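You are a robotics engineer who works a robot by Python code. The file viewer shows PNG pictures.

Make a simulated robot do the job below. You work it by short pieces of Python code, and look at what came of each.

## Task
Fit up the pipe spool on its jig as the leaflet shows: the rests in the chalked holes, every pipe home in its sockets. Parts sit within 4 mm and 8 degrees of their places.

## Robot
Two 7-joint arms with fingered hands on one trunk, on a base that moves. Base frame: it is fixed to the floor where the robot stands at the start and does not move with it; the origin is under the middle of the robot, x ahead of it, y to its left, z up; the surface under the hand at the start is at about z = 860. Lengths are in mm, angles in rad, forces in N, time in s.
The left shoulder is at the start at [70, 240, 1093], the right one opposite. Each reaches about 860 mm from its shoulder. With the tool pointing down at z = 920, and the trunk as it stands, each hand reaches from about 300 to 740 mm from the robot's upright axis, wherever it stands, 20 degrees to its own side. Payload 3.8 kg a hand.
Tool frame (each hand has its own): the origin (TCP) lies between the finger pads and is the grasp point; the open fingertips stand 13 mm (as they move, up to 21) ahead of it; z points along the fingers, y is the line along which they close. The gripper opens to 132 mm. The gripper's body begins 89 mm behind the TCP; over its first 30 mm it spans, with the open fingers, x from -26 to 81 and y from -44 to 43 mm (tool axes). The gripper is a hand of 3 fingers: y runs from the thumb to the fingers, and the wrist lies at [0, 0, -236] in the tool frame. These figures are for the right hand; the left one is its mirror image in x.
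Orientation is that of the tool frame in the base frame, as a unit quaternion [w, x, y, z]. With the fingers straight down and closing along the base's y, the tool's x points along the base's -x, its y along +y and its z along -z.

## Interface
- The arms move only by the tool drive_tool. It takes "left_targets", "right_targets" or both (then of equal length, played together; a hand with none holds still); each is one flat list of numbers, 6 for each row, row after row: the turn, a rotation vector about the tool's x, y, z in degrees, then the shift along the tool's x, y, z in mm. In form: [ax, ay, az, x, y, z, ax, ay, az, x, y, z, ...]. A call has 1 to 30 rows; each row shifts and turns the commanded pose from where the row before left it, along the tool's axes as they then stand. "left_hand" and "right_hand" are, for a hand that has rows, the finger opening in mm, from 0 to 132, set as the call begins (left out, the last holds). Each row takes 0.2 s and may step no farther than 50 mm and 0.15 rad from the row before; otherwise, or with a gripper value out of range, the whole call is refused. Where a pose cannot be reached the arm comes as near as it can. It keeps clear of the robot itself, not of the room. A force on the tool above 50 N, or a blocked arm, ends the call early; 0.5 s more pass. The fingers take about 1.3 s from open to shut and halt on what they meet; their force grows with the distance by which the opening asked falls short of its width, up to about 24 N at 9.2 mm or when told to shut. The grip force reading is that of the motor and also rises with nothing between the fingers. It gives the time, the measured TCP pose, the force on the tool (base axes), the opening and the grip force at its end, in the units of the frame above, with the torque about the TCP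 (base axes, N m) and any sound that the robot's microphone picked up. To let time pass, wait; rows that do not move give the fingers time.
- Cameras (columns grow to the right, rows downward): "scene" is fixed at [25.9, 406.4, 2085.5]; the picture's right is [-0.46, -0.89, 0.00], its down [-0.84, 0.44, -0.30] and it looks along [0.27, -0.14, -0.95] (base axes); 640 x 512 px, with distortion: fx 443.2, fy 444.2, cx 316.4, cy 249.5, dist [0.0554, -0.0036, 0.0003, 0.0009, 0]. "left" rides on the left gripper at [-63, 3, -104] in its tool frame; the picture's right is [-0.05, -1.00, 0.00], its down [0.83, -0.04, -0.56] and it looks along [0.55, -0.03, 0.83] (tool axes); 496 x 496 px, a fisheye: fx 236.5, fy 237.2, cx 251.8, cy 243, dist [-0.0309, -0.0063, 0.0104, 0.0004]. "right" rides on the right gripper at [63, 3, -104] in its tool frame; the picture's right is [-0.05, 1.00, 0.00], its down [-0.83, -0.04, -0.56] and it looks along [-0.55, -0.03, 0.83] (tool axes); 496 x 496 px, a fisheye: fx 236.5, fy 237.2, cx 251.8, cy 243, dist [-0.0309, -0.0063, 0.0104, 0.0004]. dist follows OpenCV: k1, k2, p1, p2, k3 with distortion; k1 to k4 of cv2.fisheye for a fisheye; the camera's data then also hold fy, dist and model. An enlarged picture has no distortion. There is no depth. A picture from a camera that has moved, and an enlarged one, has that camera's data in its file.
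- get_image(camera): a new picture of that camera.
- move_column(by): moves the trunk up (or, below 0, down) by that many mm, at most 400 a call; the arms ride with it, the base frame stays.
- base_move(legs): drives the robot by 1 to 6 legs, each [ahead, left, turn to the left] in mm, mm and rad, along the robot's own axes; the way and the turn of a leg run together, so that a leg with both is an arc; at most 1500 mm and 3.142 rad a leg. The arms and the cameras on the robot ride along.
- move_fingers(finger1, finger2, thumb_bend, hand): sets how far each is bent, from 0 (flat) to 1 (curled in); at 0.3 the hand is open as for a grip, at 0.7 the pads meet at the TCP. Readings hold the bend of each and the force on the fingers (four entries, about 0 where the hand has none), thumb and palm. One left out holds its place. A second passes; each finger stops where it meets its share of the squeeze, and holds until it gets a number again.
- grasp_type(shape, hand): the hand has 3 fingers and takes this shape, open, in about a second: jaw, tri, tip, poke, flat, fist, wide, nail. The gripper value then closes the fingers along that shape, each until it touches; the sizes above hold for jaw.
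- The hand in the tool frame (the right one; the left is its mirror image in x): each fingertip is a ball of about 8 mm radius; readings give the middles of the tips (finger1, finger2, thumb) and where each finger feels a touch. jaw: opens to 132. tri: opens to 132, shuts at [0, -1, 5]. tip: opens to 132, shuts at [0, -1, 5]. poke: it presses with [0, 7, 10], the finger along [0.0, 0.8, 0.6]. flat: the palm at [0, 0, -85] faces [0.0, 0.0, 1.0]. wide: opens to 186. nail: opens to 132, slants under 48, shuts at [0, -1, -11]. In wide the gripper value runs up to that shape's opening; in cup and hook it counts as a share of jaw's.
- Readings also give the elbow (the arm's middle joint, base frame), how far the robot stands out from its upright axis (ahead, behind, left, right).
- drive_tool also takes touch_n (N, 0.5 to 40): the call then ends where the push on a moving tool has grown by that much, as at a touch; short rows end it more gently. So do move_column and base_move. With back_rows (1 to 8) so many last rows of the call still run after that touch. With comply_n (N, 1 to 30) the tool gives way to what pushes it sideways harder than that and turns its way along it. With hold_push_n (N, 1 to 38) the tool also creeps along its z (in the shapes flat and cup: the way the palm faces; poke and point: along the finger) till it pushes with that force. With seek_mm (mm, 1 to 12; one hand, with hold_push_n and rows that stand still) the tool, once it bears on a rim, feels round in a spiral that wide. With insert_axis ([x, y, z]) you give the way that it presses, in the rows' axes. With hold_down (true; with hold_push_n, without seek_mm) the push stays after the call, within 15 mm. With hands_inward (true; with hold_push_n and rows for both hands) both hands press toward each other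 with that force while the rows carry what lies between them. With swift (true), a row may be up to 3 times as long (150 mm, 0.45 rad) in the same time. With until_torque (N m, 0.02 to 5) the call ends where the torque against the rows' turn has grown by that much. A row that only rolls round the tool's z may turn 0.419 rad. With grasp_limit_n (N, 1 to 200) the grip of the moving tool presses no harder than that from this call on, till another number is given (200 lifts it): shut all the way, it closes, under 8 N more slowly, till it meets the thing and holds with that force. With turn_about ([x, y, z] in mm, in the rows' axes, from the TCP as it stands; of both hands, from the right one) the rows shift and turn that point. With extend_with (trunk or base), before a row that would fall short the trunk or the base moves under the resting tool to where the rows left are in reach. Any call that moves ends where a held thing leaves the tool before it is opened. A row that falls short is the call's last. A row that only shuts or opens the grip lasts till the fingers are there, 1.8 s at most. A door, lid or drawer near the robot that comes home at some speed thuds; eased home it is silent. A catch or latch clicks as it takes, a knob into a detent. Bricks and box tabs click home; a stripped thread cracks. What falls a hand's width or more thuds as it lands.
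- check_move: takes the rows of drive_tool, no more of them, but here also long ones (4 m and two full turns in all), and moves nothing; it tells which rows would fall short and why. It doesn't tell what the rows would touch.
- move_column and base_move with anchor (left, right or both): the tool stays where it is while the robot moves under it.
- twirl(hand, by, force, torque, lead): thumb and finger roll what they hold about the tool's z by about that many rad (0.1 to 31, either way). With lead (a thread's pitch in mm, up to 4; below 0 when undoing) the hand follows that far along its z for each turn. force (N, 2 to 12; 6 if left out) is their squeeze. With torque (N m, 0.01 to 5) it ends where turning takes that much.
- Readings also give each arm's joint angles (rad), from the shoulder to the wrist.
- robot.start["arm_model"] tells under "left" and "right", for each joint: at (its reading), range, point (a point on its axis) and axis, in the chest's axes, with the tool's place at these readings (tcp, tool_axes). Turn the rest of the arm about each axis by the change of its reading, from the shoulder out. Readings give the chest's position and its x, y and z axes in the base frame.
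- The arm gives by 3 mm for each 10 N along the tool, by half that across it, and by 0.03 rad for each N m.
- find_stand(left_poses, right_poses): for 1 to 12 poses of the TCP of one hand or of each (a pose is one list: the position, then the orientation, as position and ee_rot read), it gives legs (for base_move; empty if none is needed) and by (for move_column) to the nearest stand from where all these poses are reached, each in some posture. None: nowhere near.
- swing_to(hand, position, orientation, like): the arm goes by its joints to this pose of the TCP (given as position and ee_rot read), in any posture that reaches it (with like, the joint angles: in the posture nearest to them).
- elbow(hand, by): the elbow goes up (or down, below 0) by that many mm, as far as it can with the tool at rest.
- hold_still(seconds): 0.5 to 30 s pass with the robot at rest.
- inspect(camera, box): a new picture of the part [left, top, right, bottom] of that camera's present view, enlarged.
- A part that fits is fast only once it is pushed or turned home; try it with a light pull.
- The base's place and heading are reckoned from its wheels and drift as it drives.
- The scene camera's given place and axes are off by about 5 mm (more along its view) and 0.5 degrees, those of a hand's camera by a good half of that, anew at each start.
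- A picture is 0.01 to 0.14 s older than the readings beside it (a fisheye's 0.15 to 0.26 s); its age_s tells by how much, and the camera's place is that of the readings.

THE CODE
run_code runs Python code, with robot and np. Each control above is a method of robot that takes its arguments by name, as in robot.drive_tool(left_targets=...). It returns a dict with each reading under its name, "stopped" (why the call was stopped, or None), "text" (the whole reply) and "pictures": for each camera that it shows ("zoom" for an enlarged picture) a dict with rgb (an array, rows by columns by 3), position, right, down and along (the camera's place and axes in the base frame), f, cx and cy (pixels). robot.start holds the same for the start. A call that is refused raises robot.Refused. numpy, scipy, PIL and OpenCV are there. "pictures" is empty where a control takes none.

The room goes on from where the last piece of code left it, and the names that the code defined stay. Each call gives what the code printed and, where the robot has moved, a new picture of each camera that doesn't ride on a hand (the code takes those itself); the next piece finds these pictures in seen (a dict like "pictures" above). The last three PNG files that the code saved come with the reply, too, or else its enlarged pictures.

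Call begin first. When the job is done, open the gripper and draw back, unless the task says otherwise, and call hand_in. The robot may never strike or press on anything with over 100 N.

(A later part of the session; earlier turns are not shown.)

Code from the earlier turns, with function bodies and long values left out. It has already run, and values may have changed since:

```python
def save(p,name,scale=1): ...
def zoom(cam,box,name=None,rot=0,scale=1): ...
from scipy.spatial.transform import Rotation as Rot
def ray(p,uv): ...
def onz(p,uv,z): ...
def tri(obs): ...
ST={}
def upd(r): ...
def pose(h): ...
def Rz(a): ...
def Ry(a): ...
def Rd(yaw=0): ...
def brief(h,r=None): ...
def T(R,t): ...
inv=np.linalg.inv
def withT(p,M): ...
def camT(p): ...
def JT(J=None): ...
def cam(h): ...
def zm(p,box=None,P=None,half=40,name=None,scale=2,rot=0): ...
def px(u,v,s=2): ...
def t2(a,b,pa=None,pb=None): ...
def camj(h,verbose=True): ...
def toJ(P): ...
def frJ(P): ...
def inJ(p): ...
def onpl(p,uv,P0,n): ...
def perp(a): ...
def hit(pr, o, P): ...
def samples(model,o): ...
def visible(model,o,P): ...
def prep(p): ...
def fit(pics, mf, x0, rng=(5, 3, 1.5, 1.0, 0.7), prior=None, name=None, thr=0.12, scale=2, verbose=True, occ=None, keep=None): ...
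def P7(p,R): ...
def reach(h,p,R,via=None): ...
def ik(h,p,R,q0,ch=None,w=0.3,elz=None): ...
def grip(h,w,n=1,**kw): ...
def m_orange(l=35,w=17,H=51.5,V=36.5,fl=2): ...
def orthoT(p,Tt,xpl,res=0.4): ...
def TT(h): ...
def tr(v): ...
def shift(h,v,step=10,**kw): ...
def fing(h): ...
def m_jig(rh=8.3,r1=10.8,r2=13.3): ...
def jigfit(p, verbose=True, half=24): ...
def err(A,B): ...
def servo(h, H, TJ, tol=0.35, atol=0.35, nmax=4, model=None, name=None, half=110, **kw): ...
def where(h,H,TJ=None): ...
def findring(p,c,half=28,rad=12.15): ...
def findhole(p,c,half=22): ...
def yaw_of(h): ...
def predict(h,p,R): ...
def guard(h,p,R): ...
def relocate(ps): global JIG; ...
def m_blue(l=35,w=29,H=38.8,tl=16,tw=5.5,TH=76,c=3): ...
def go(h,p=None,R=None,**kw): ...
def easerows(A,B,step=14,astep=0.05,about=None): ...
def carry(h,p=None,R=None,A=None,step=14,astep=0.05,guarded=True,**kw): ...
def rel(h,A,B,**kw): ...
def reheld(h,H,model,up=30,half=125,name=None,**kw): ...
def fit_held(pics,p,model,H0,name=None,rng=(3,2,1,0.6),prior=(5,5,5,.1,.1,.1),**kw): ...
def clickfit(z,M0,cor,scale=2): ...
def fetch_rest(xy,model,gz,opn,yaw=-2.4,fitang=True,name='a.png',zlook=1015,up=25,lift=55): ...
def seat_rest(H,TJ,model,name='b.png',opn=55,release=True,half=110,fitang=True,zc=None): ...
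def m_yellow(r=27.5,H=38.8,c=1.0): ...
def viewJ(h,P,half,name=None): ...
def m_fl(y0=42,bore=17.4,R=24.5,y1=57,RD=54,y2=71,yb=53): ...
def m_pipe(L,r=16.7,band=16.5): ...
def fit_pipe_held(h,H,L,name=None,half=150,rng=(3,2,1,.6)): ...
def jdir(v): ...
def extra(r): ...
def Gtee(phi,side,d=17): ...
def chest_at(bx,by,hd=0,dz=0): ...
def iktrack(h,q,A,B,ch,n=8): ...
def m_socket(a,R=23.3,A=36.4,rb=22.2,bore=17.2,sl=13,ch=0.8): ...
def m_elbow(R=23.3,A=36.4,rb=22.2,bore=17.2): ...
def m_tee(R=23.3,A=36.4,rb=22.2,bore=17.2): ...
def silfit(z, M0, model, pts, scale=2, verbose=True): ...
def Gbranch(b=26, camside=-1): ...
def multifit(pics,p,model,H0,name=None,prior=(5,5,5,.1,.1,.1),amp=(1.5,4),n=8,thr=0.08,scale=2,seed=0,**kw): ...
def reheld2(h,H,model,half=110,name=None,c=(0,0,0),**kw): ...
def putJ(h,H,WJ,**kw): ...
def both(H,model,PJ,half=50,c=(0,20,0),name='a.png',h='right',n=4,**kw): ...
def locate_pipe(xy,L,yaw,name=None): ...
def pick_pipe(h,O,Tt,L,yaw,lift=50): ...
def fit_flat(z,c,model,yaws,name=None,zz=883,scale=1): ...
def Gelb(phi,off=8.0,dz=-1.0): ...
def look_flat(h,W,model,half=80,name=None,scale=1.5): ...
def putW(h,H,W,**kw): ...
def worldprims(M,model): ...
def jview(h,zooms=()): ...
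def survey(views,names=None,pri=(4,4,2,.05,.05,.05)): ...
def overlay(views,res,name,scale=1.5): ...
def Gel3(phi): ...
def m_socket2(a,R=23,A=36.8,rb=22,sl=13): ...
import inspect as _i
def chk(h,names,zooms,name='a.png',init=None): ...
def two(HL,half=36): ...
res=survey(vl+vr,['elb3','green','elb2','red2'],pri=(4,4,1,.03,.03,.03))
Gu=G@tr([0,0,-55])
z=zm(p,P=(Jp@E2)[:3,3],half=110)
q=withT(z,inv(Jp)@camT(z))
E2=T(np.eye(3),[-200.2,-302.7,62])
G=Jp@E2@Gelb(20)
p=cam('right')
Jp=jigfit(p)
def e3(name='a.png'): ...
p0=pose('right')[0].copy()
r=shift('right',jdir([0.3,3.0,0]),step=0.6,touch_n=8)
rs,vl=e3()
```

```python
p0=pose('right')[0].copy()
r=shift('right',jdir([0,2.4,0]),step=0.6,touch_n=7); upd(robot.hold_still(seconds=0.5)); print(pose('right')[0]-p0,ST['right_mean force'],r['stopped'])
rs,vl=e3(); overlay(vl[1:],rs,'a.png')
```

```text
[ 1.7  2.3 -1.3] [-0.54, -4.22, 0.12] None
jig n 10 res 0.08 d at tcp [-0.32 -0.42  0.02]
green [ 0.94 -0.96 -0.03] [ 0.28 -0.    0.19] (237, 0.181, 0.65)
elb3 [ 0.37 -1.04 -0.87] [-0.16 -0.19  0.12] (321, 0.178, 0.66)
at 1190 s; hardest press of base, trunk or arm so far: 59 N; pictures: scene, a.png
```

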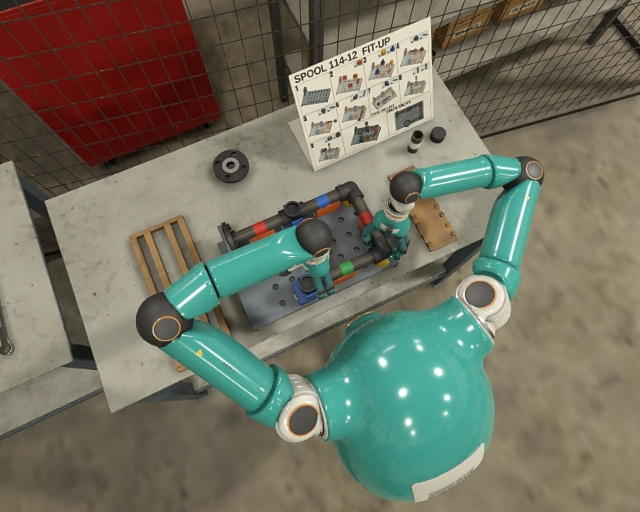

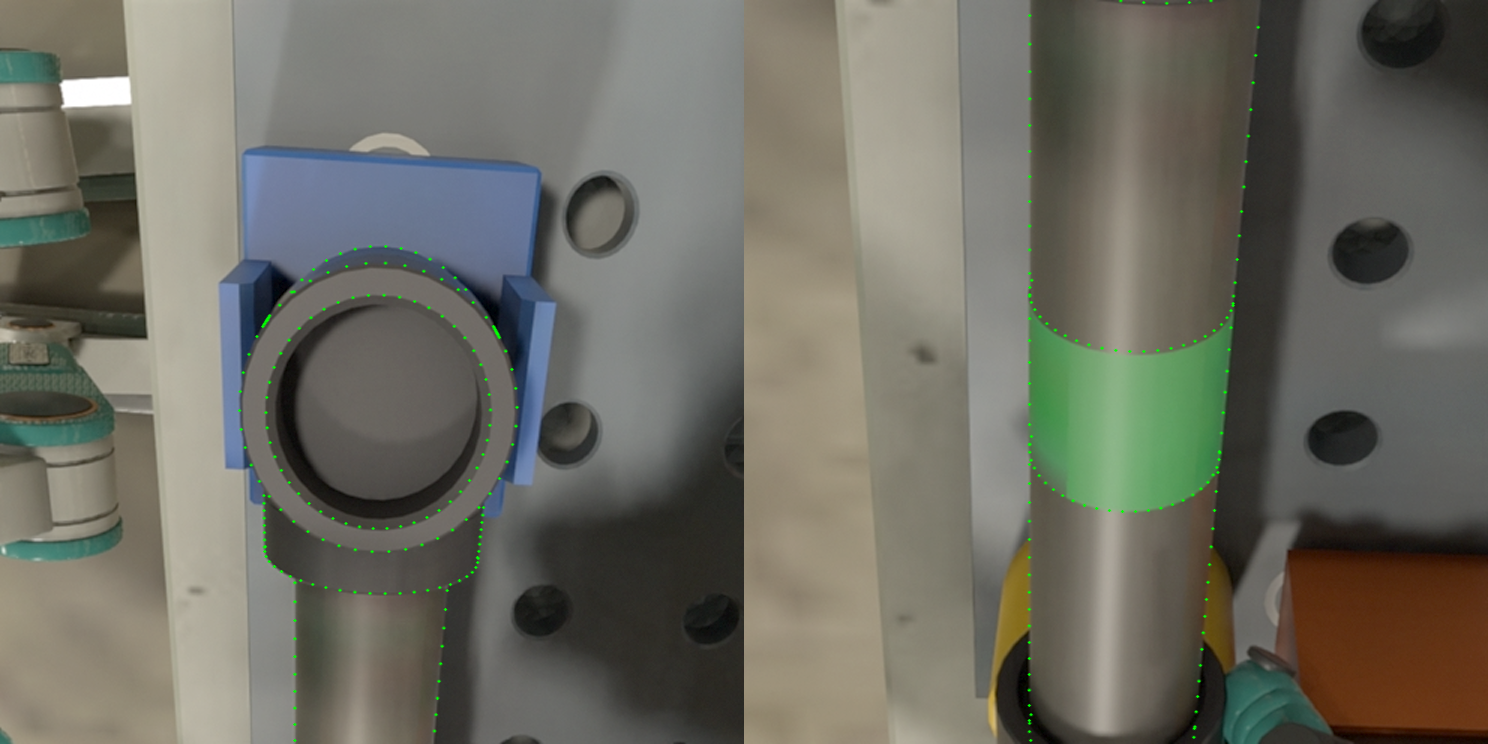

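```python
r=shift('right',jdir([-0.5,0.9,0]),step=0.5,touch_n=7); upd(robot.hold_still(seconds=0.5)); print(ST['right_mean force'])
for w in (50,56,72): grip('right',w,2,grasp_limit_n=200)
A=TT('right'); r=rel('right',A,A@tr([0,0,-60]),step=8,touch_n=5)
r=go('right',[300,85,1045],Rd(95),hand=110,step=15)
vl=jview('left',[([-200,-85,72],70),([-200,-187,62],55)])
vr=jview('right',[([-200,-290,62],70),([-100,-300,62],70)])
res=survey(vl+vr,['elb3','green','elb2','red2'],pri=(4,4,.5,.03,.03,.03))
overlay([vl[1],vr[1]],res,'a.png',scale=1.5)
z=zoom('scene',[380,90,480,190],'b.png')
```

```text
[0.64, -4.53, 0.14]
jig n 7 res 0.07 d at tcp [-0.15 -0.16 -0.51]
jig n 5 res 0.06 d at tcp [-0.31 -1.33  0.36]
elb3 [ 0.66  0.1  -0.83] [-0.17 -0.26 -0.08] (513, 0.279, 0.51)
green [0.95 0.62 0.35] [ 0.28 -0.    0.01] (350, 0.225, 0.57)
elb2 [0.37 0.66 0.63] [-1.23 -0.62  0.61] (474, 0.352, 0.43)
red2 [ 0.36 -0.12 -0.08] [-0.    0.33 -0.6 ] (366, 0.236, 0.55)
at 1200 s; hardest press of base, trunk or arm so far: 59 N; pictures: scene, a.png, b.png
```

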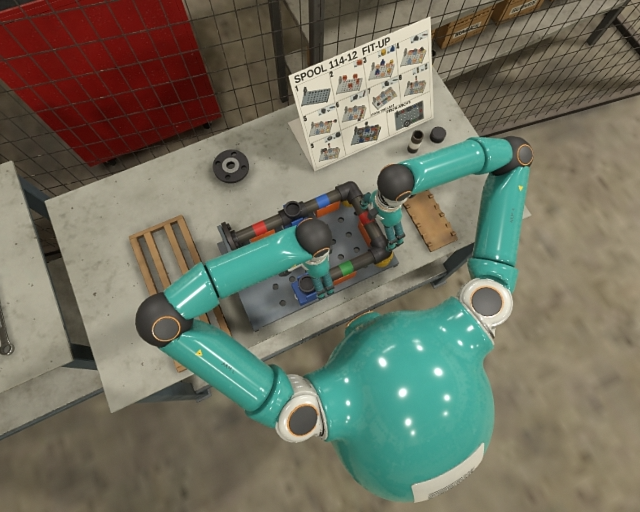

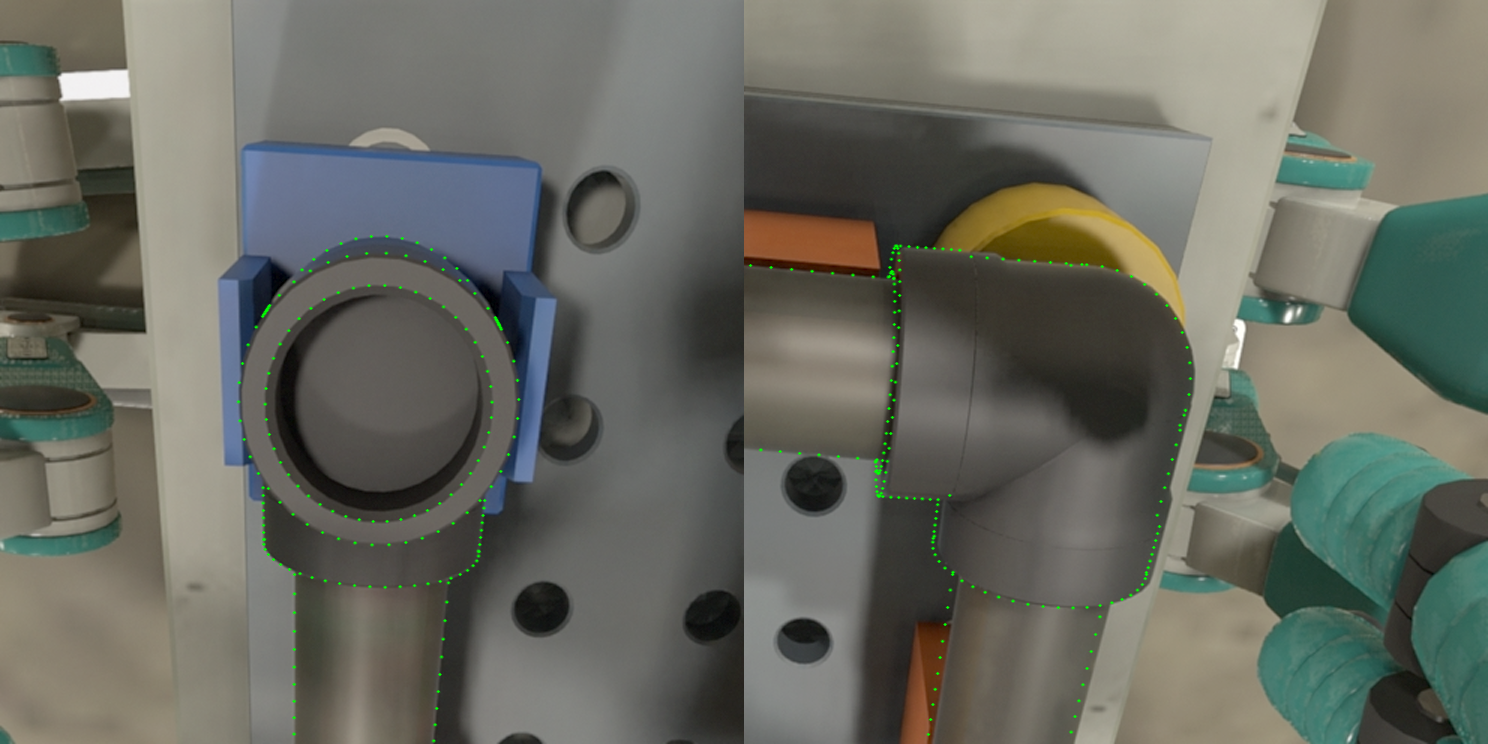

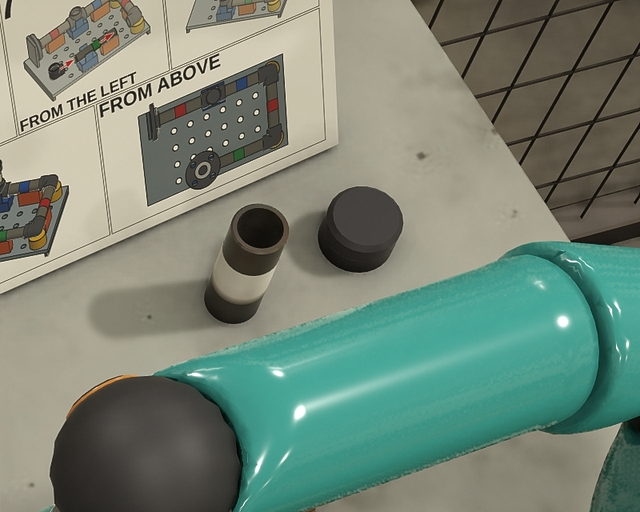

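```python
r=go('left',[300,420,1110],Rd(0),hand=132,step=25)
r=go('right',[340,-20,1110],Rd(30),hand=132,step=25); print(ST['right_joint angles'],ST['left_joint angles'],ST['right_elbow'],ST['left_elbow'])
r=upd(robot.base_move(legs=[[20,-290,0]])); print(r['stopped'],ST['robot x, y, heading'],ST['stands out'],pose('right')[0],pose('left')[0])
p=cam('right'); save(p,'r.png',2)
```

```text
[2.112, 1.48, -1.009, 1.976, 2.098, -1.932, -0.97] [2.314, 1.408, -1.168, 2.091, -0.937, 1.815, -0.258] [199.1, -253.2, 1228.5] [202.2, 689.1, 1255.6]
None [-38.7, -69.8, 0.002] [446.0, 280.0, 526.0, 550.0] [ 358.2 -314.7 1110.1] [ 320.2  124.2 1109.9]
at 1208 s; hardest press of base, trunk or arm so far: 59 N; pictures: scene, r.png
```

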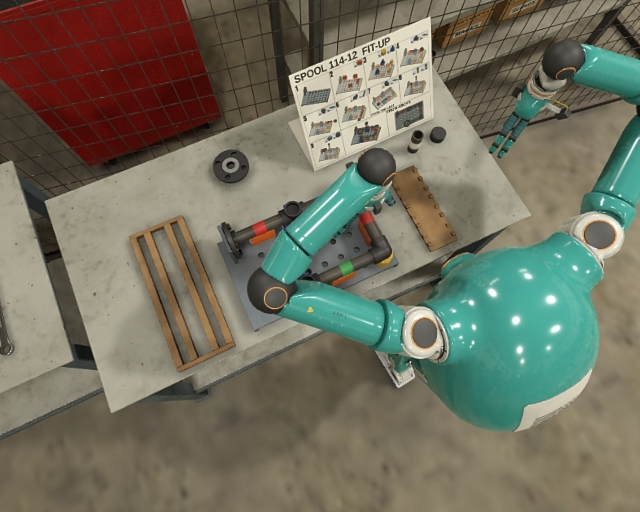

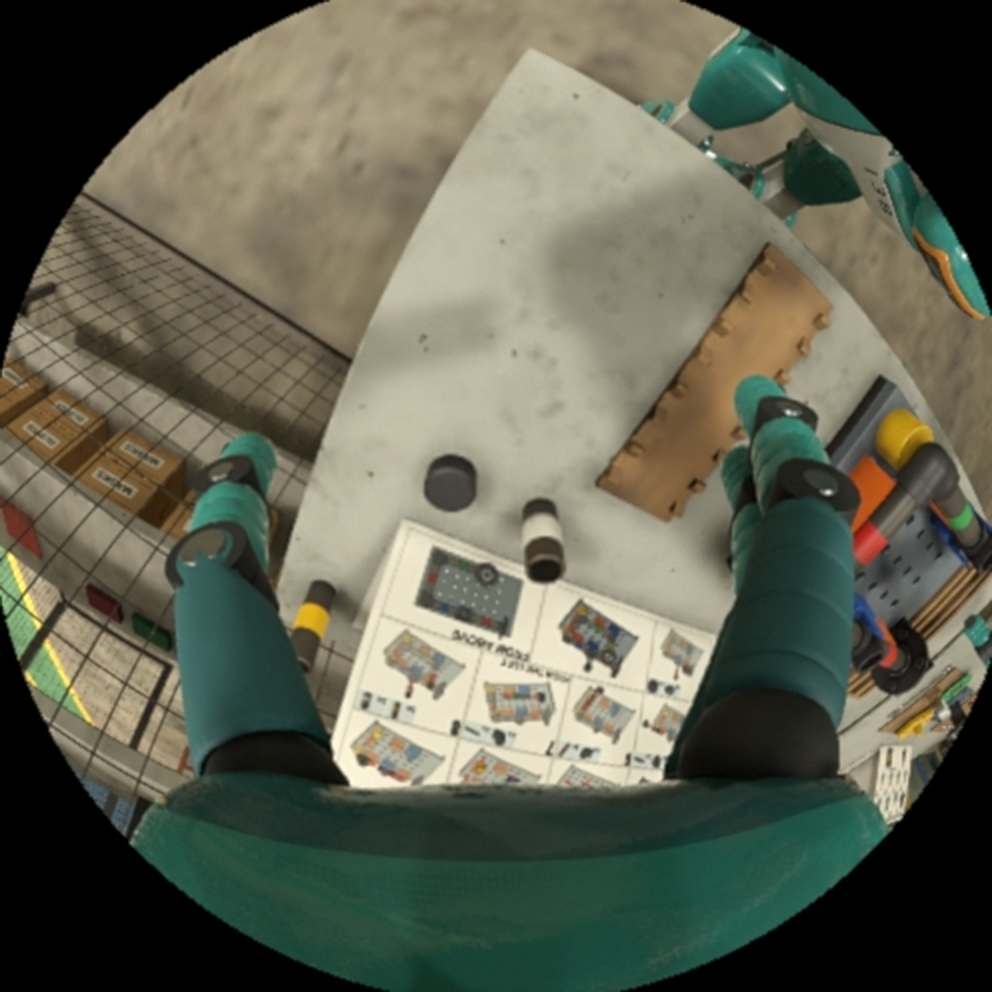

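```python
p1=p
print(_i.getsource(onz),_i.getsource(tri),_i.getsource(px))
print('pipe base',onz(p1,px(322,592,2),860),'leaf corner',onz(p1,px(403,521,2),860),'table corner',onz(p1,px(531,49,2),860),'table edge',onz(p1,px(282,585,2),860),onz(p1,px(352,360,2),860))
print('fence foot',onz(p1,px(90,198,2),0),onz(p1,px(345,355,2),0))
Rl=Ry(-20)@Rd(10)
print(Rl[:,2]); print(predict('right',np.array([500,-430,1080.]),Rl)[-1])
r=go('right',[500,-430,1080],Rl,step=20); print(brief('right',r),ST['right_joint angles'],ST['right_elbow'])
p2=cam('right'); save(p2,'r.png',2)
```

```text
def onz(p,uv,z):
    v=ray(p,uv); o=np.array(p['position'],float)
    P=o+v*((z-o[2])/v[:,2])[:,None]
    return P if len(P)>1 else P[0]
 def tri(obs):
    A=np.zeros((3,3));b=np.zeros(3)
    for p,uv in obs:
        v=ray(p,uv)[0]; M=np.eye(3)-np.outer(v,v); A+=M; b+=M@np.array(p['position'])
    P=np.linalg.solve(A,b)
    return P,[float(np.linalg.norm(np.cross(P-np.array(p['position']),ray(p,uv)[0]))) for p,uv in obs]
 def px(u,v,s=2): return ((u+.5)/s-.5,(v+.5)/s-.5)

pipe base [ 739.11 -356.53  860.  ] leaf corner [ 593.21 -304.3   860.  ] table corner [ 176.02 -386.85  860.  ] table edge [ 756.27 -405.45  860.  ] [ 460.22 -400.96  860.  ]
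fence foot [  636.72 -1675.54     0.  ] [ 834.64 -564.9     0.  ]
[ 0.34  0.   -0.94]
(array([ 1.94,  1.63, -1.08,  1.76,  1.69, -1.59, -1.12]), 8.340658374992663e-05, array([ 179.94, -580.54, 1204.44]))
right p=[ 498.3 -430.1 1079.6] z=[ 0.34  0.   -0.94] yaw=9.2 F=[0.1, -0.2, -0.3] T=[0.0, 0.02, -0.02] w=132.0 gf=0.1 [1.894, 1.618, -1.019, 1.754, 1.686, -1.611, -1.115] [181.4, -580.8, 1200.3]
at 1211 s; hardest press of base, trunk or arm so far: 59 N; pictures: scene, r.png
```

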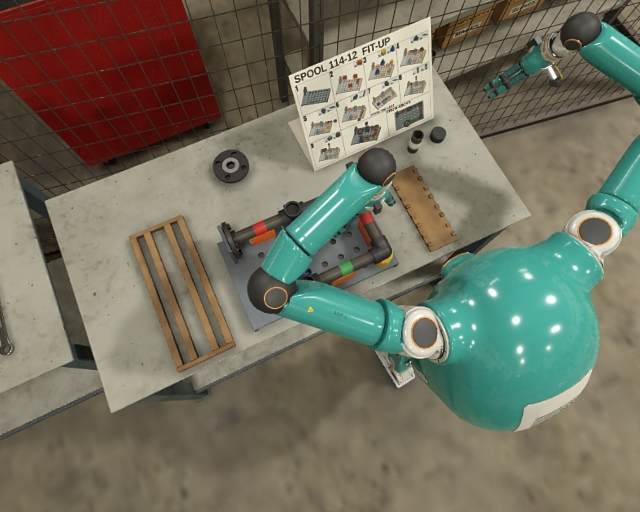

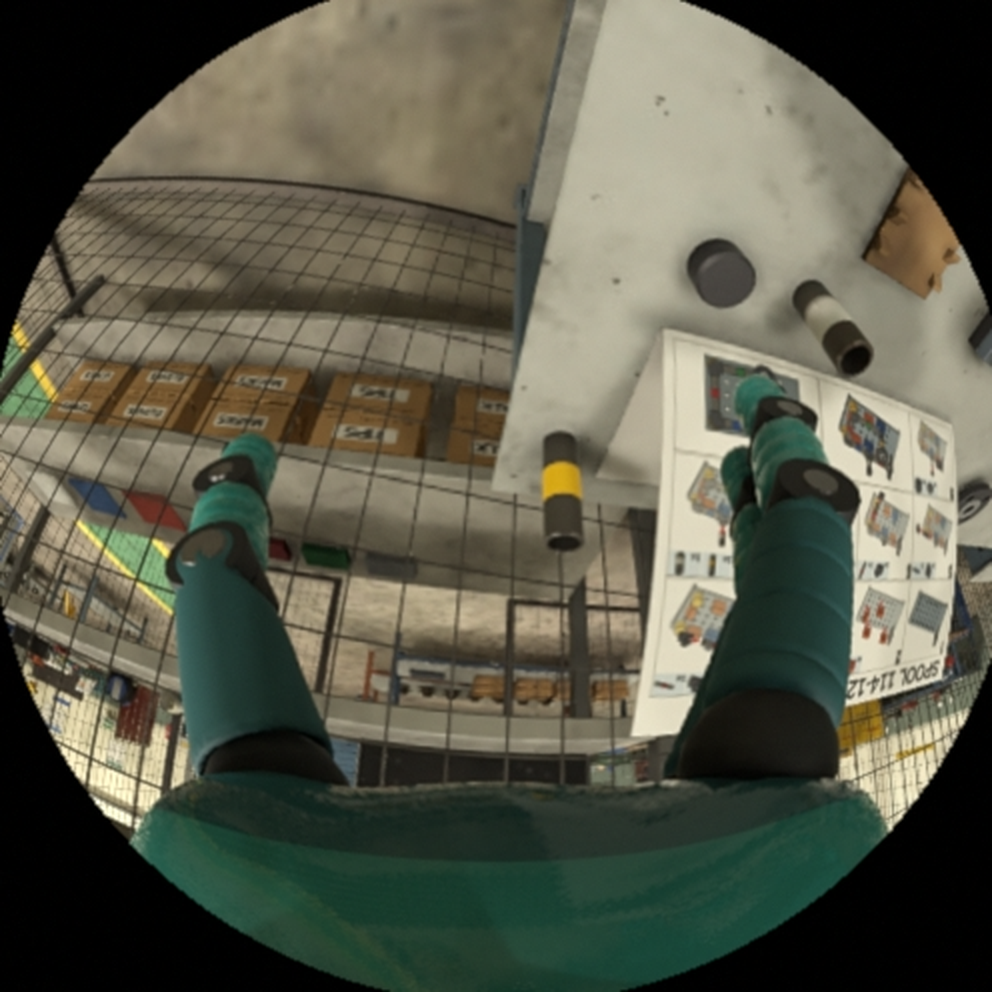

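```python
def m_up(L,r=16.7,band=16.5):
    return [('cyl',[0,0,-L/2],[0,0,L/2],r,{'n':30}),('circ',[0,0,-band],[0,0,1],r),('circ',[0,0,band],[0,0,1],r),('circ',[0,0,L/2],[0,0,1],13.3)]
print('ytop',tri([(p1,px(302,660,2)),(p2,px(565,541,2))]))
print('wtop',tri([(p1,px(545,570,2)),(p2,px(855,360,2))]))
print('cap top',tri([(p1,px(450,487,2)),(p2,px(725,280,2))]))
print('leaf corner',tri([(p1,px(403,521,2)),(p2,px(664,329,2))]),'rear foot',onz(p2,px(598,476,2),860),'table corner',onz(p2,px(494,489,2),860))
print('fence foot',onz(p2,px(100,181,2),0),onz(p2,px(300,183,2),0),onz(p2,px(510,227,2),0))
zy=zm(p2,P=[742,-357,920],half=45,name='a.png',scale=1.5); zw=zm(p2,P=[526,-240,890],half=60,name='b.png',scale=1.5)
```

```text
ytop (array([ 739.68, -352.57,  960.19]), [2.691353245426949, 2.69135324542684])
wtop (array([ 522.56, -194.18,  940.78]), [0.5412037192819996, 0.5412037192821282])
cap top (array([ 524.  , -281.95,  880.9 ]), [1.4803278650447218, 1.480327865044541])
leaf corner (array([ 583.2 , -305.83,  871.43]), [0.5749295962963222, 0.5749295962964186]) rear foot [ 778.11 -304.79  860.  ] table corner [ 818.53 -409.38  860.  ]
fence foot [  633.93 -1680.01     0.  ] [ 762.58 -962.36    0.  ] [ 875.65 -407.03    0.  ]
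at 1211 s; hardest press of base, trunk or arm so far: 59 N; pictures: a.png, b.png
```

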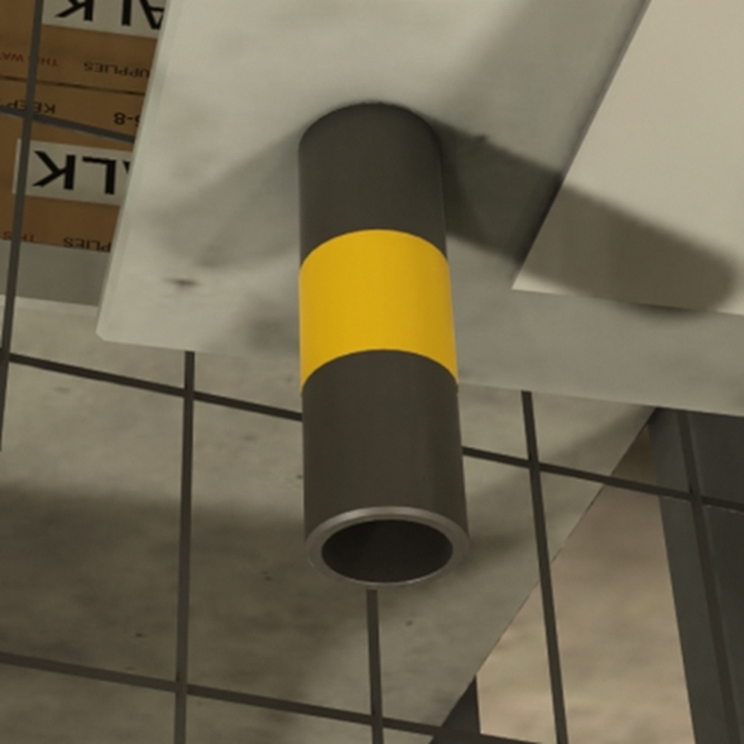

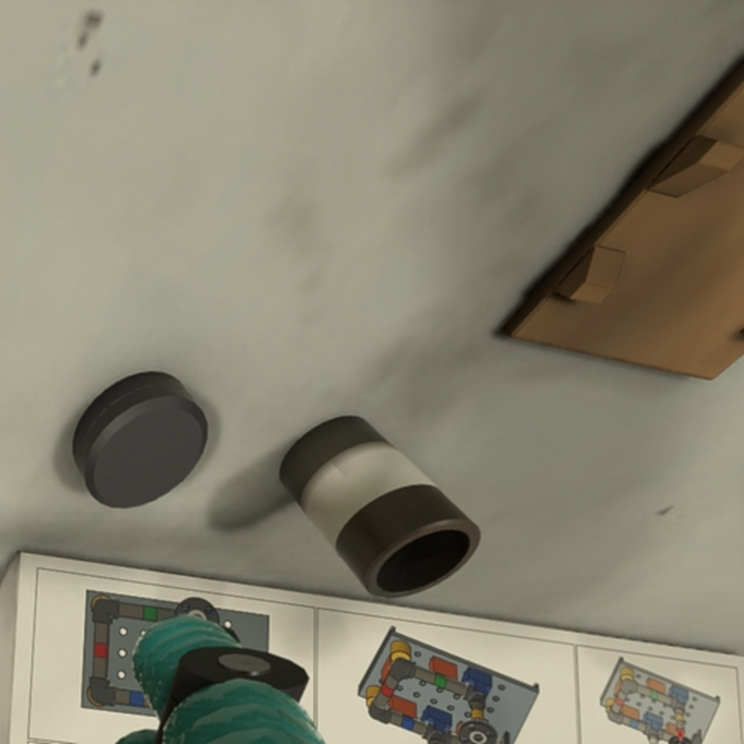

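```python
def fit_up(pics,xy,L,z0=860,name=None,freeL=False,rng=(5,3,2,1,.7),scale=1.5):
    return fit(pics,lambda x:(tr([x[0],x[1],x[2]+x[3]/2]),m_up(x[3])),[xy[0],xy[1],z0,L],rng=rng,prior=[9,9,2,9 if freeL else 1e-3],name=name,scale=scale)
xy_=fit_up([zy,p1],[739,-353],103.3,freeL=True,name='a.png',rng=(6,4,2,1,.7)); xw_=fit_up([zw,p1],[523,-194],78.3,freeL=True,name='b.png')
def Rlean(phi,az,yaw=None):
    # tool z leans by phi toward azimuth az; the closing line stays level
    return Rz(az)@Ry(-phi)@Rd(0)
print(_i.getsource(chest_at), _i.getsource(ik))
print(robot.find_stand(right_poses=[[741,-352,950]+list(np.roll(Rot.from_matrix(Rlean(25,35)).as_quat(),1))])['text'][:300])
```

```text
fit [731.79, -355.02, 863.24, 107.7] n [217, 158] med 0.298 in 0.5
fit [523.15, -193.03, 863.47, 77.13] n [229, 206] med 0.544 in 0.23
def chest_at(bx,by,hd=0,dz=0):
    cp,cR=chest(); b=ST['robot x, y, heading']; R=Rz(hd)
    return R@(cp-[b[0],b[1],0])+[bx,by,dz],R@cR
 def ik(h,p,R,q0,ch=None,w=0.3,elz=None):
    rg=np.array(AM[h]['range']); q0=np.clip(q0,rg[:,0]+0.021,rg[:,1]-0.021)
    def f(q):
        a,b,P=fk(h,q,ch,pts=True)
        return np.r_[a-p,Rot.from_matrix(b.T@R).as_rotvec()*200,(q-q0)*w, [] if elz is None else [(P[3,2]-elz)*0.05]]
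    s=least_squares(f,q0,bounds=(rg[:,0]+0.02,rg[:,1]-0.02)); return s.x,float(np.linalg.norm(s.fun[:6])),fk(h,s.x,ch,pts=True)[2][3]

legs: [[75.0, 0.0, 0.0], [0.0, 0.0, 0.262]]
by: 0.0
at 1211 s; hardest press of base, trunk or arm so far: 59 N; pictures: scene, a.png, b.png
```

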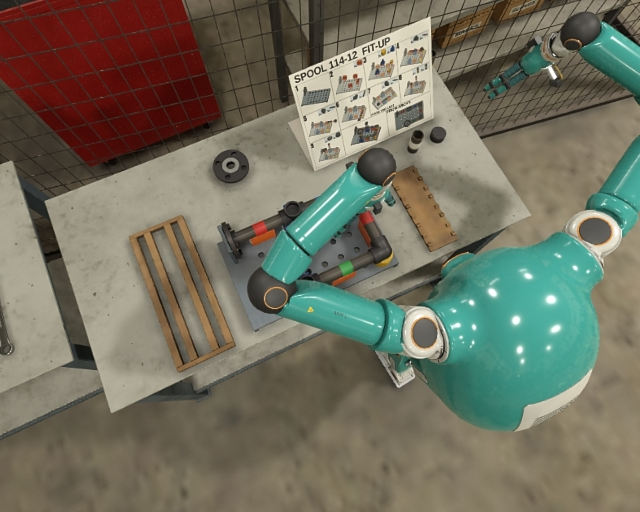

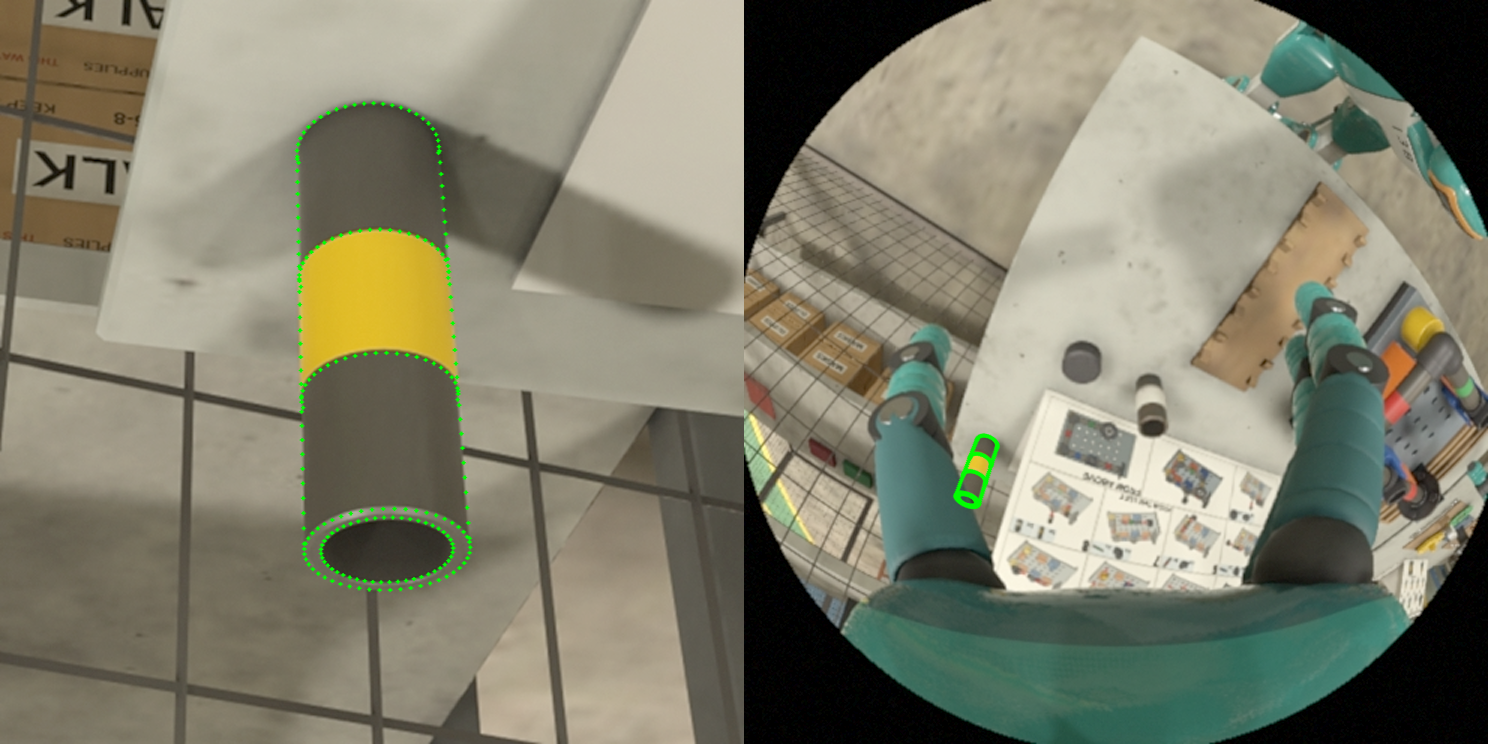

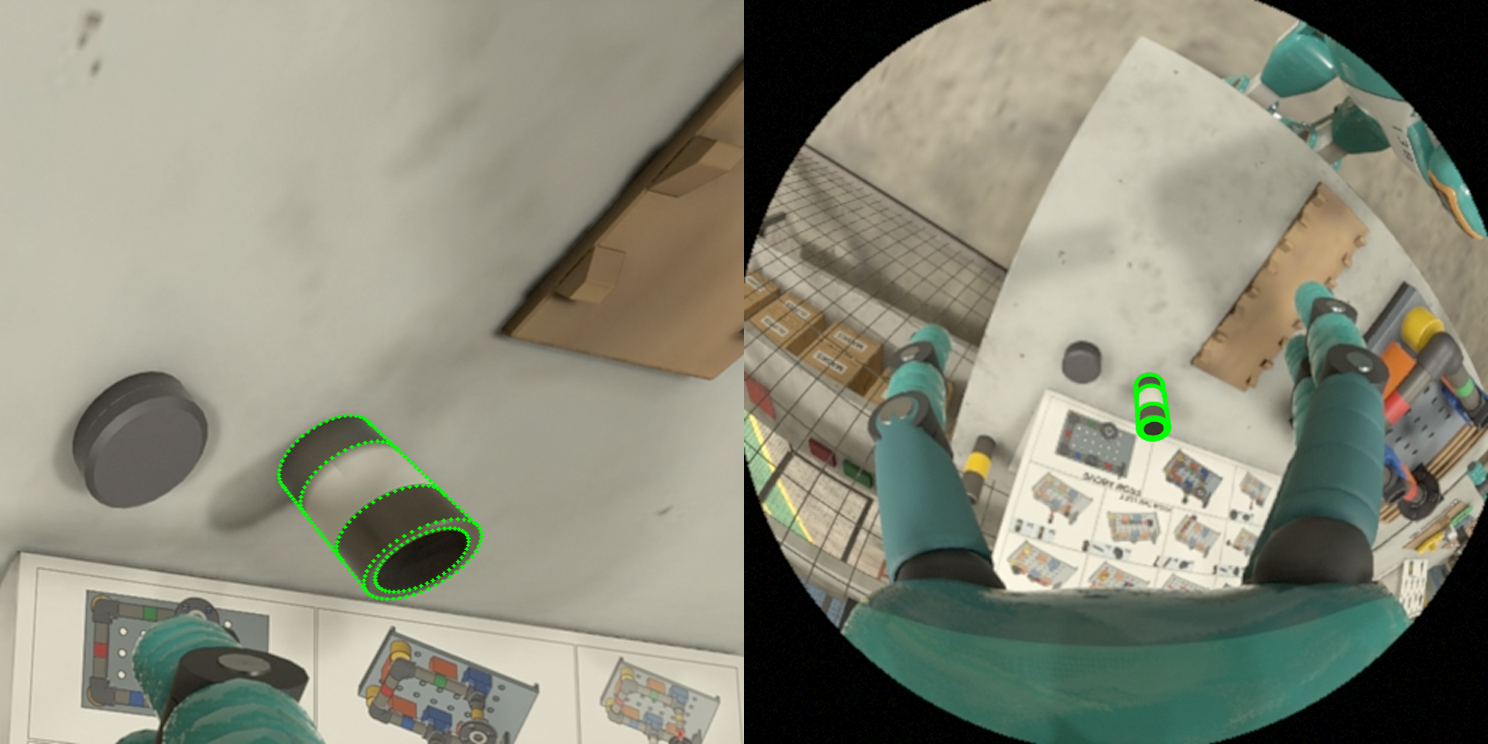

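```python
q0=np.array(ST['right_joint angles'])
for b in [(-39,-70),(-15,-70),(-15,-150),(-15,-200)]:
    for phi,az in [(20,35),(25,35),(30,35),(30,20),(35,35)]:
        R=Rlean(phi,az); q,e,el=ik('right',np.array([736,-354,950.]),R,q0,ch=chest_at(*b)); q2,e2_,el2=ik('right',np.array([736,-354,1000.]),R,q0,ch=chest_at(*b))
        print(b,phi,az,q.round(2),round(e,1),el.round(),'up:',round(q2[3],2),round(e2_,1))
```

```text
(-39, -70) 20 35 [ 2.    0.68 -1.5   0.19  1.99 -1.32 -2.25] 10.7 [ 359. -352. 1143.] up: 0.19 14.7
(-39, -70) 25 35 [ 1.97  0.7  -1.3   0.19  1.86 -1.31 -2.28] 1.4 [ 359. -359. 1140.] up: 0.19 5.2
(-39, -70) 30 35 [ 1.83  0.87 -1.04  0.57  1.66 -1.24 -2.11] 0.0 [ 342. -421. 1122.] up: 0.47 0.0
(-39, -70) 30 20 [ 1.82  0.94 -1.11  0.81  1.54 -1.16 -1.66] 0.0 [ 332. -444. 1123.] up: 0.75 0.0
(-39, -70) 35 35 [ 1.76  0.95 -1.    0.74  1.68 -1.15 -2.06] 0.0 [ 328. -452. 1111.] up: 0.69 0.0
(-15, -70) 20 35 [ 1.9   0.81 -1.11  0.49  1.61 -1.4  -2.09] 0.0 [ 373. -400. 1136.] up: 0.28 0.0
(-15, -70) 25 35 [ 1.83  0.92 -1.08  0.71  1.64 -1.31 -2.  ] 0.0 [ 359. -438. 1126.] up: 0.63 0.0
(-15, -70) 30 35 [ 1.76  1.   -1.04  0.86  1.65 -1.22 -1.96] 0.0 [ 345. -464. 1118.] up: 0.8 0.0
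(-15, -70) 30 20 [ 1.77  1.05 -1.11  1.02  1.52 -1.16 -1.54] 0.0 [ 339. -475. 1123.] up: 0.98 0.0
(-15, -70) 35 35 [ 1.7   1.06 -1.    0.97  1.67 -1.12 -1.94] 0.0 [ 333. -485. 1109.] up: 0.93 0.0
(-15, -150) 20 35 [ 1.92  0.75 -1.14  0.63  1.59 -1.37 -1.89] 0.0 [ 379. -459. 1135.] up: 0.52 0.0
(-15, -150) 25 35 [ 1.86  0.85 -1.11  0.82  1.59 -1.28 -1.81] 0.0 [ 369. -493. 1127.] up: 0.75 0.0
(-15, -150) 30 35 [ 1.8   0.92 -1.09  0.96  1.59 -1.19 -1.76] 0.0 [ 359. -519. 1118.] up: 0.91 0.0
(-15, -150) 30 20 [ 1.82  0.94 -1.15  1.08  1.44 -1.16 -1.36] 0.0 [ 357. -523. 1125.] up: 1.04 0.0
(-15, -150) 35 35 [ 1.75  0.98 -1.06  1.07  1.58 -1.09 -1.73] 0.0 [ 348. -540. 1110.] up: 1.03 0.0
(-15, -200) 20 35 [ 1.95  0.67 -1.15  0.62  1.57 -1.36 -1.81] 0.0 [ 384. -481. 1136.] up: 0.5 0.0
(-15, -200) 25 35 [ 1.89  0.77 -1.13  0.82  1.56 -1.27 -1.72] 0.0 [ 377. -517. 1128.] up: 0.76 0.0
(-15, -200) 30 35 [ 1.84  0.84 -1.11  0.97  1.55 -1.17 -1.66] 0.0 [ 369. -544. 1120.] up: 0.92 0.0
(-15, -200) 30 20 [ 1.86  0.85 -1.17  1.07  1.4  -1.17 -1.27] 0.0 [ 368. -545. 1126.] up: 1.03 0.0
(-15, -200) 35 35 [ 1.79  0.9  -1.09  1.09  1.53 -1.08 -1.62] 0.0 [ 360. -566. 1112.] up: 1.05 0.0
at 1211 s; hardest press of base, trunk or arm so far: 59 N; pictures: none, as the robot has not moved
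```

```python
def ony(p,uv,y):
    v=ray(p,uv)[0]; o=np.array(p['position'],float); return o+v*(y-o[1])/v[1]
for uv in [(664,329),(662,450),(655,570),(632,736)]: print(ony(p2,px(*uv,2),-305).round())
sc=seen['scene']; print('top corner',tri([(sc,(430,17)),(p2,px(632,736,2))]),'foot',tri([(sc,(433,113)),(p2,px(664,329,2))]))
grip('right',46,2); p=cam('right'); save(p,'r.png',2); print(fing('right'),ST['right_bend'])
z=zoom('scene',[470,10,600,110],'b.png')
```

```text
[ 584. -305.  869.]
[ 634. -305.  946.]
[ 676. -305. 1019.]
[ 740. -305. 1125.]
top corner (array([ 733.9 , -307.31, 1125.47]), [0.031428217137446944, 0.031428217137421346]) foot (array([ 590.46, -305.94,  872.4 ]), [7.274851033427151, 7.274851033427196])
w=46.2 gf=0.0 ff=[0.0, 0.0, 0.0, 0.0, 0.1, 0.0] tips=[[11.8, 30.4, 4.9], [-12.5, 30.7, 4.9], [0.0, -32.7, 4.2]] [0.56, 0.56, 0.56]
at 1214 s; hardest press of base, trunk or arm so far: 59 N; pictures: scene, r.png, b.png
```

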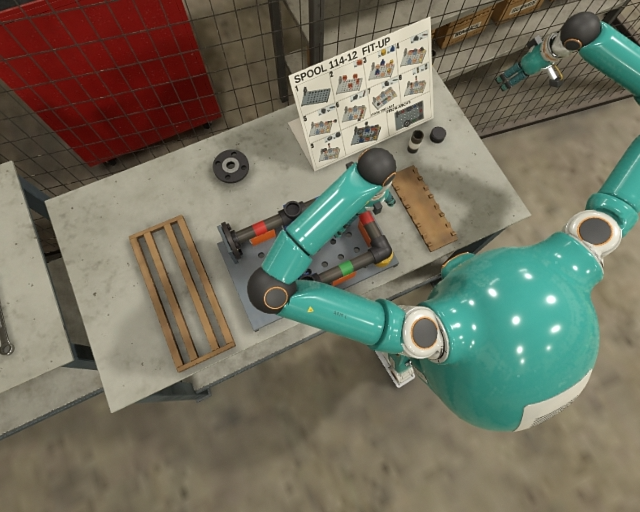

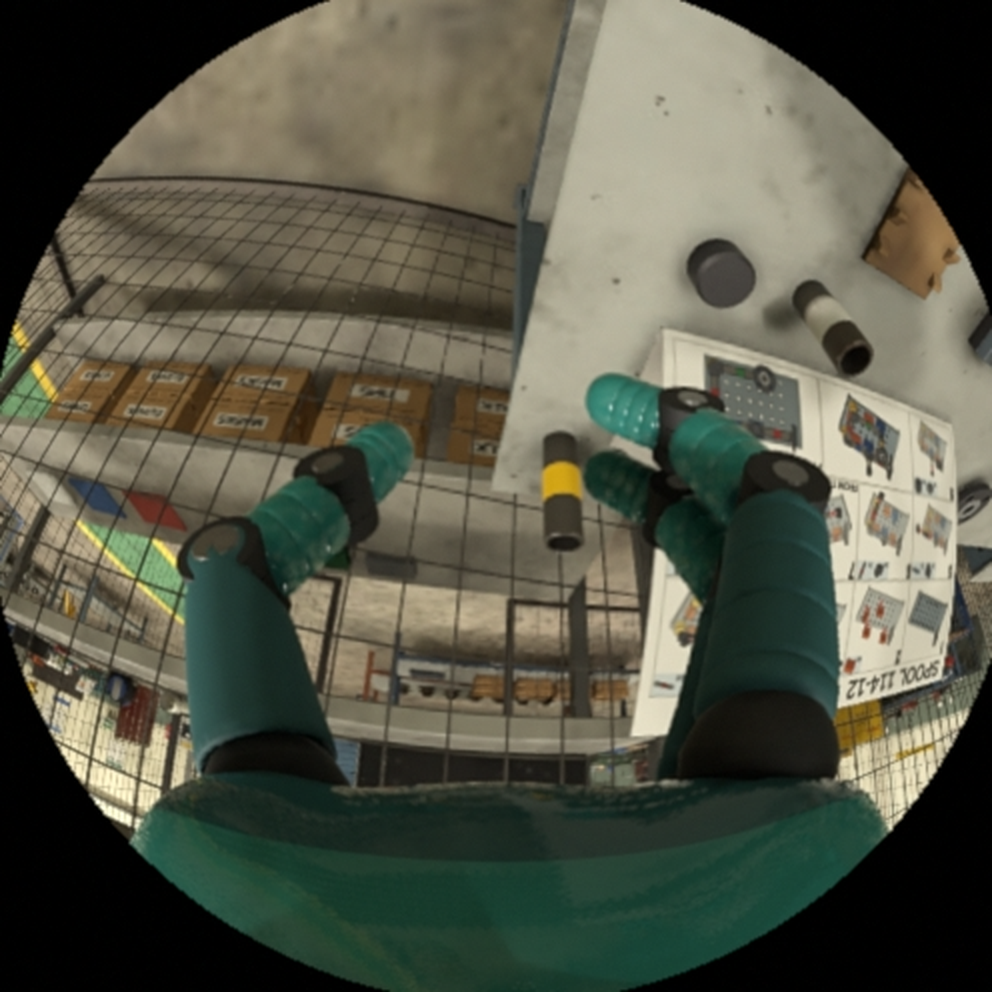

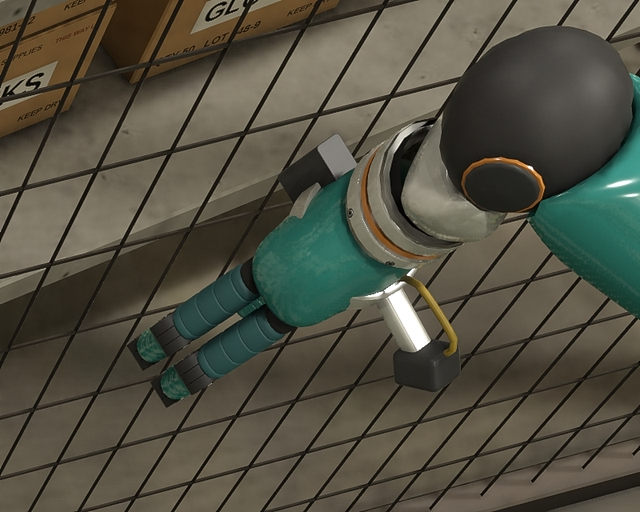

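```python
def ontool(p,uv,x):
    Ti=inv(p['Tt']); v=Ti[:3,:3]@ray(p,uv)[0]; o=(Ti@np.r_[p['position'],1])[:3]; return o+v*(x-o[0])/v[0]
for uv in [(690,397),(789,472)]: print(ontool(p,px(*uv,2),22).round())
for uv in [(325,464),(207,541)]: print(ontool(p,px(*uv,2),10).round())
def handballs():
    B=[]
    for xs,sg in ((12,1),(-12,1),(0,-1)):
        pts=[(31,5,8),(43,-9,11),(55,-34,12),(31,-89,13)]
        for a,b in zip(pts[:-1],pts[1:]):
            for t in np.linspace(0,1,6):
                y,z,r=np.array(a)*(1-t)+np.array(b)*t; B.append([xs,sg*y,z,r])
    for z in np.arange(-100,-145,-10):
        for y in (-20,0,20): B.append([0,y,z,29])
    for z in np.arange(-150,-250,-15): B.append([0,0,z,48])
    B+= [[63,3,-106,22],[-42,0,-125,25]]
    return np.array(B,float)
HB=handballs()
A_=np.array([584,-305,869.]);B_=np.array([738,-306,1125.]);C_=np.array([778,-305,860.])
def dleaf(G):
    P=HB[:,:3]@G[:3,:3].T+G[:3,3]; out=[]
    for a,b in ((A_,B_),(C_,B_)):
        t=np.clip((P-a)@(b-a)/((b-a)@(b-a)),0,1); Q=a+t[:,None]*(b-a); Q[:,1]=np.maximum(Q[:,1],P[:,1]); out.append((np.linalg.norm(P-Q,axis=1)-HB[:,3]).min())
    return np.round(out,1)
for phi,az in [(22,30),(25,45),(30,45),(30,55),(35,50),(40,45)]:
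    R=Rlean(phi,az); q,e,el=ik('right',np.array([736,-354,950.]),R,q0,ch=chest_at(-15,-170))
    print(phi,az,[dleaf(T(R,[735,-354,z])) for z in (945,955,975)],q.round(2),round(e,1))
```

```text
[ 22.  42. -18.]
[ 22.  50. -48.]
[ 10. -39. -18.]
[ 10. -58. -45.]
22 30 [array([21.1, 29.3]), array([18., 28.]), array([10.9, 25.2])] [ 1.91  0.78 -1.15  0.77  1.55 -1.32 -1.69] 0.0
25 45 [array([24.1, 37.1]), array([19.9, 36.4]), array([12. , 33.7])] [ 1.88  0.77 -1.08  0.69  1.64 -1.32 -2.04] 0.0
30 45 [array([24.1, 37.8]), array([20.1, 36.4]), array([11.8, 33.6])] [ 1.82  0.85 -1.05  0.84  1.65 -1.23 -2.  ] 0.0
30 55 [array([25.5, 43.5]), array([21.5, 42.2]), array([14.7, 39.4])] [ 1.84  0.78 -1.01  0.64  1.71 -1.32 -2.3 ] 0.0
35 50 [array([25.1, 40.7]), array([20.9, 39.3]), array([13.6, 36.5])] [ 1.76  0.88 -0.99  0.86  1.71 -1.19 -2.13] 0.0
40 45 [array([24.8, 37.9]), array([20.5, 36.5]), array([12.7, 33.8])] [ 1.69  0.96 -0.98  1.04  1.68 -1.05 -1.97] 0.0
at 1214 s; hardest press of base, trunk or arm so far: 59 N; pictures: none, as the robot has not moved
```

```python
def handballs():
    B=[]
    for xs,sg in ((12,1),(-12,1),(0,-1)):
        pts=[(31,5,8),(42,-18,11),(54,-47,12),(31,-89,13)]
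        for a,b in zip(pts[:-1],pts[1:]):
            for t in np.linspace(0,1,6):
                y,z,r=np.array(a)*(1-t)+np.array(b)*t; B.append([xs,sg*y,z,r])
    for z in np.arange(-100,-145,-10):
        for y in (-20,0,20): B.append([0,y,z,29])
    for z in np.arange(-150,-250,-15): B.append([0,0,z,48])
    B+= [[63,3,-106,22],[-42,0,-125,25]]
    return np.array(B,float)
HB=handballs()
RY=Rlean(26,45); u=np.array([1,1,0])/np.sqrt(2)
for s in (0,10,20,40,60): print(s,dleaf(T(RY,np.array([735,-354,943])-s*u)),dleaf(T(RY,np.array([735,-354,958])-s*u)))
r=upd(robot.base_move(legs=[[24,-95,0]])); print(r['stopped'],ST['robot x, y, heading'],pose('right')[0],pose('left')[0])
r=go('right',[620,-470,1010],RY,hand=48,step=20,touch_n=10); print(brief('right',r),ST['right_joint angles'],ST['right_elbow'])
r=go('right',np.array([735,-354,945])-65*u,RY,step=12,touch_n=5); print(brief('right',r),ST['right_joint angles'],ST['right_elbow'])
p=cam('right'); z=zm(p,P=[735,-354,915],half=90); xy_=fit_up([z,p],[735,-354],108,freeL=True,name='a.png',rng=(10,6,4,2,1,.7))
```

```text
0 [21.  38.1] [14.6 36. ]
10 [20.8 47.4] [16.2 45.4]
20 [23.2 56.9] [20.4 54.9]
40 [33.7 76.2] [33.7 74.3]
60 [47.9 95.7] [48.  93.8]
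stopped in leg 1: the robot was blocked (the scanner: something stands in the base's way); the commanded pose is now the measured one [-22.6, -134.2, 0.006] [ 516.9 -497.  1082.1] [ 337.3   57.3 1109.7]
right p=[ 618.  -467.5 1007.9] z=[ 0.31  0.31 -0.9 ] yaw=45.1 F=[-0.9, 0.1, 0.7] T=[-0.02, 0.0, -0.01] w=47.6 gf=0.0 [1.756, 1.375, -1.056, 1.3, 1.841, -1.361, -2.002] [258.9, -615.7, 1158.0]
right p=[ 689.7 -400.8  944.6] z=[ 0.31  0.31 -0.9 ] yaw=45.0 F=[0.0, 0.8, 0.0] T=[-0.02, 0.03, -0.02] w=47.6 gf=0.0 [1.763, 1.065, -1.089, 1.014, 1.726, -1.281, -2.03] [327.1, -545.2, 1121.9]
fit [733.27, -354.31, 860.56, 109.24] n [211, 221] med 0.207 in 0.6
at 1230 s; hardest press of base, trunk or arm so far: 59 N; pictures: scene, a.png
```

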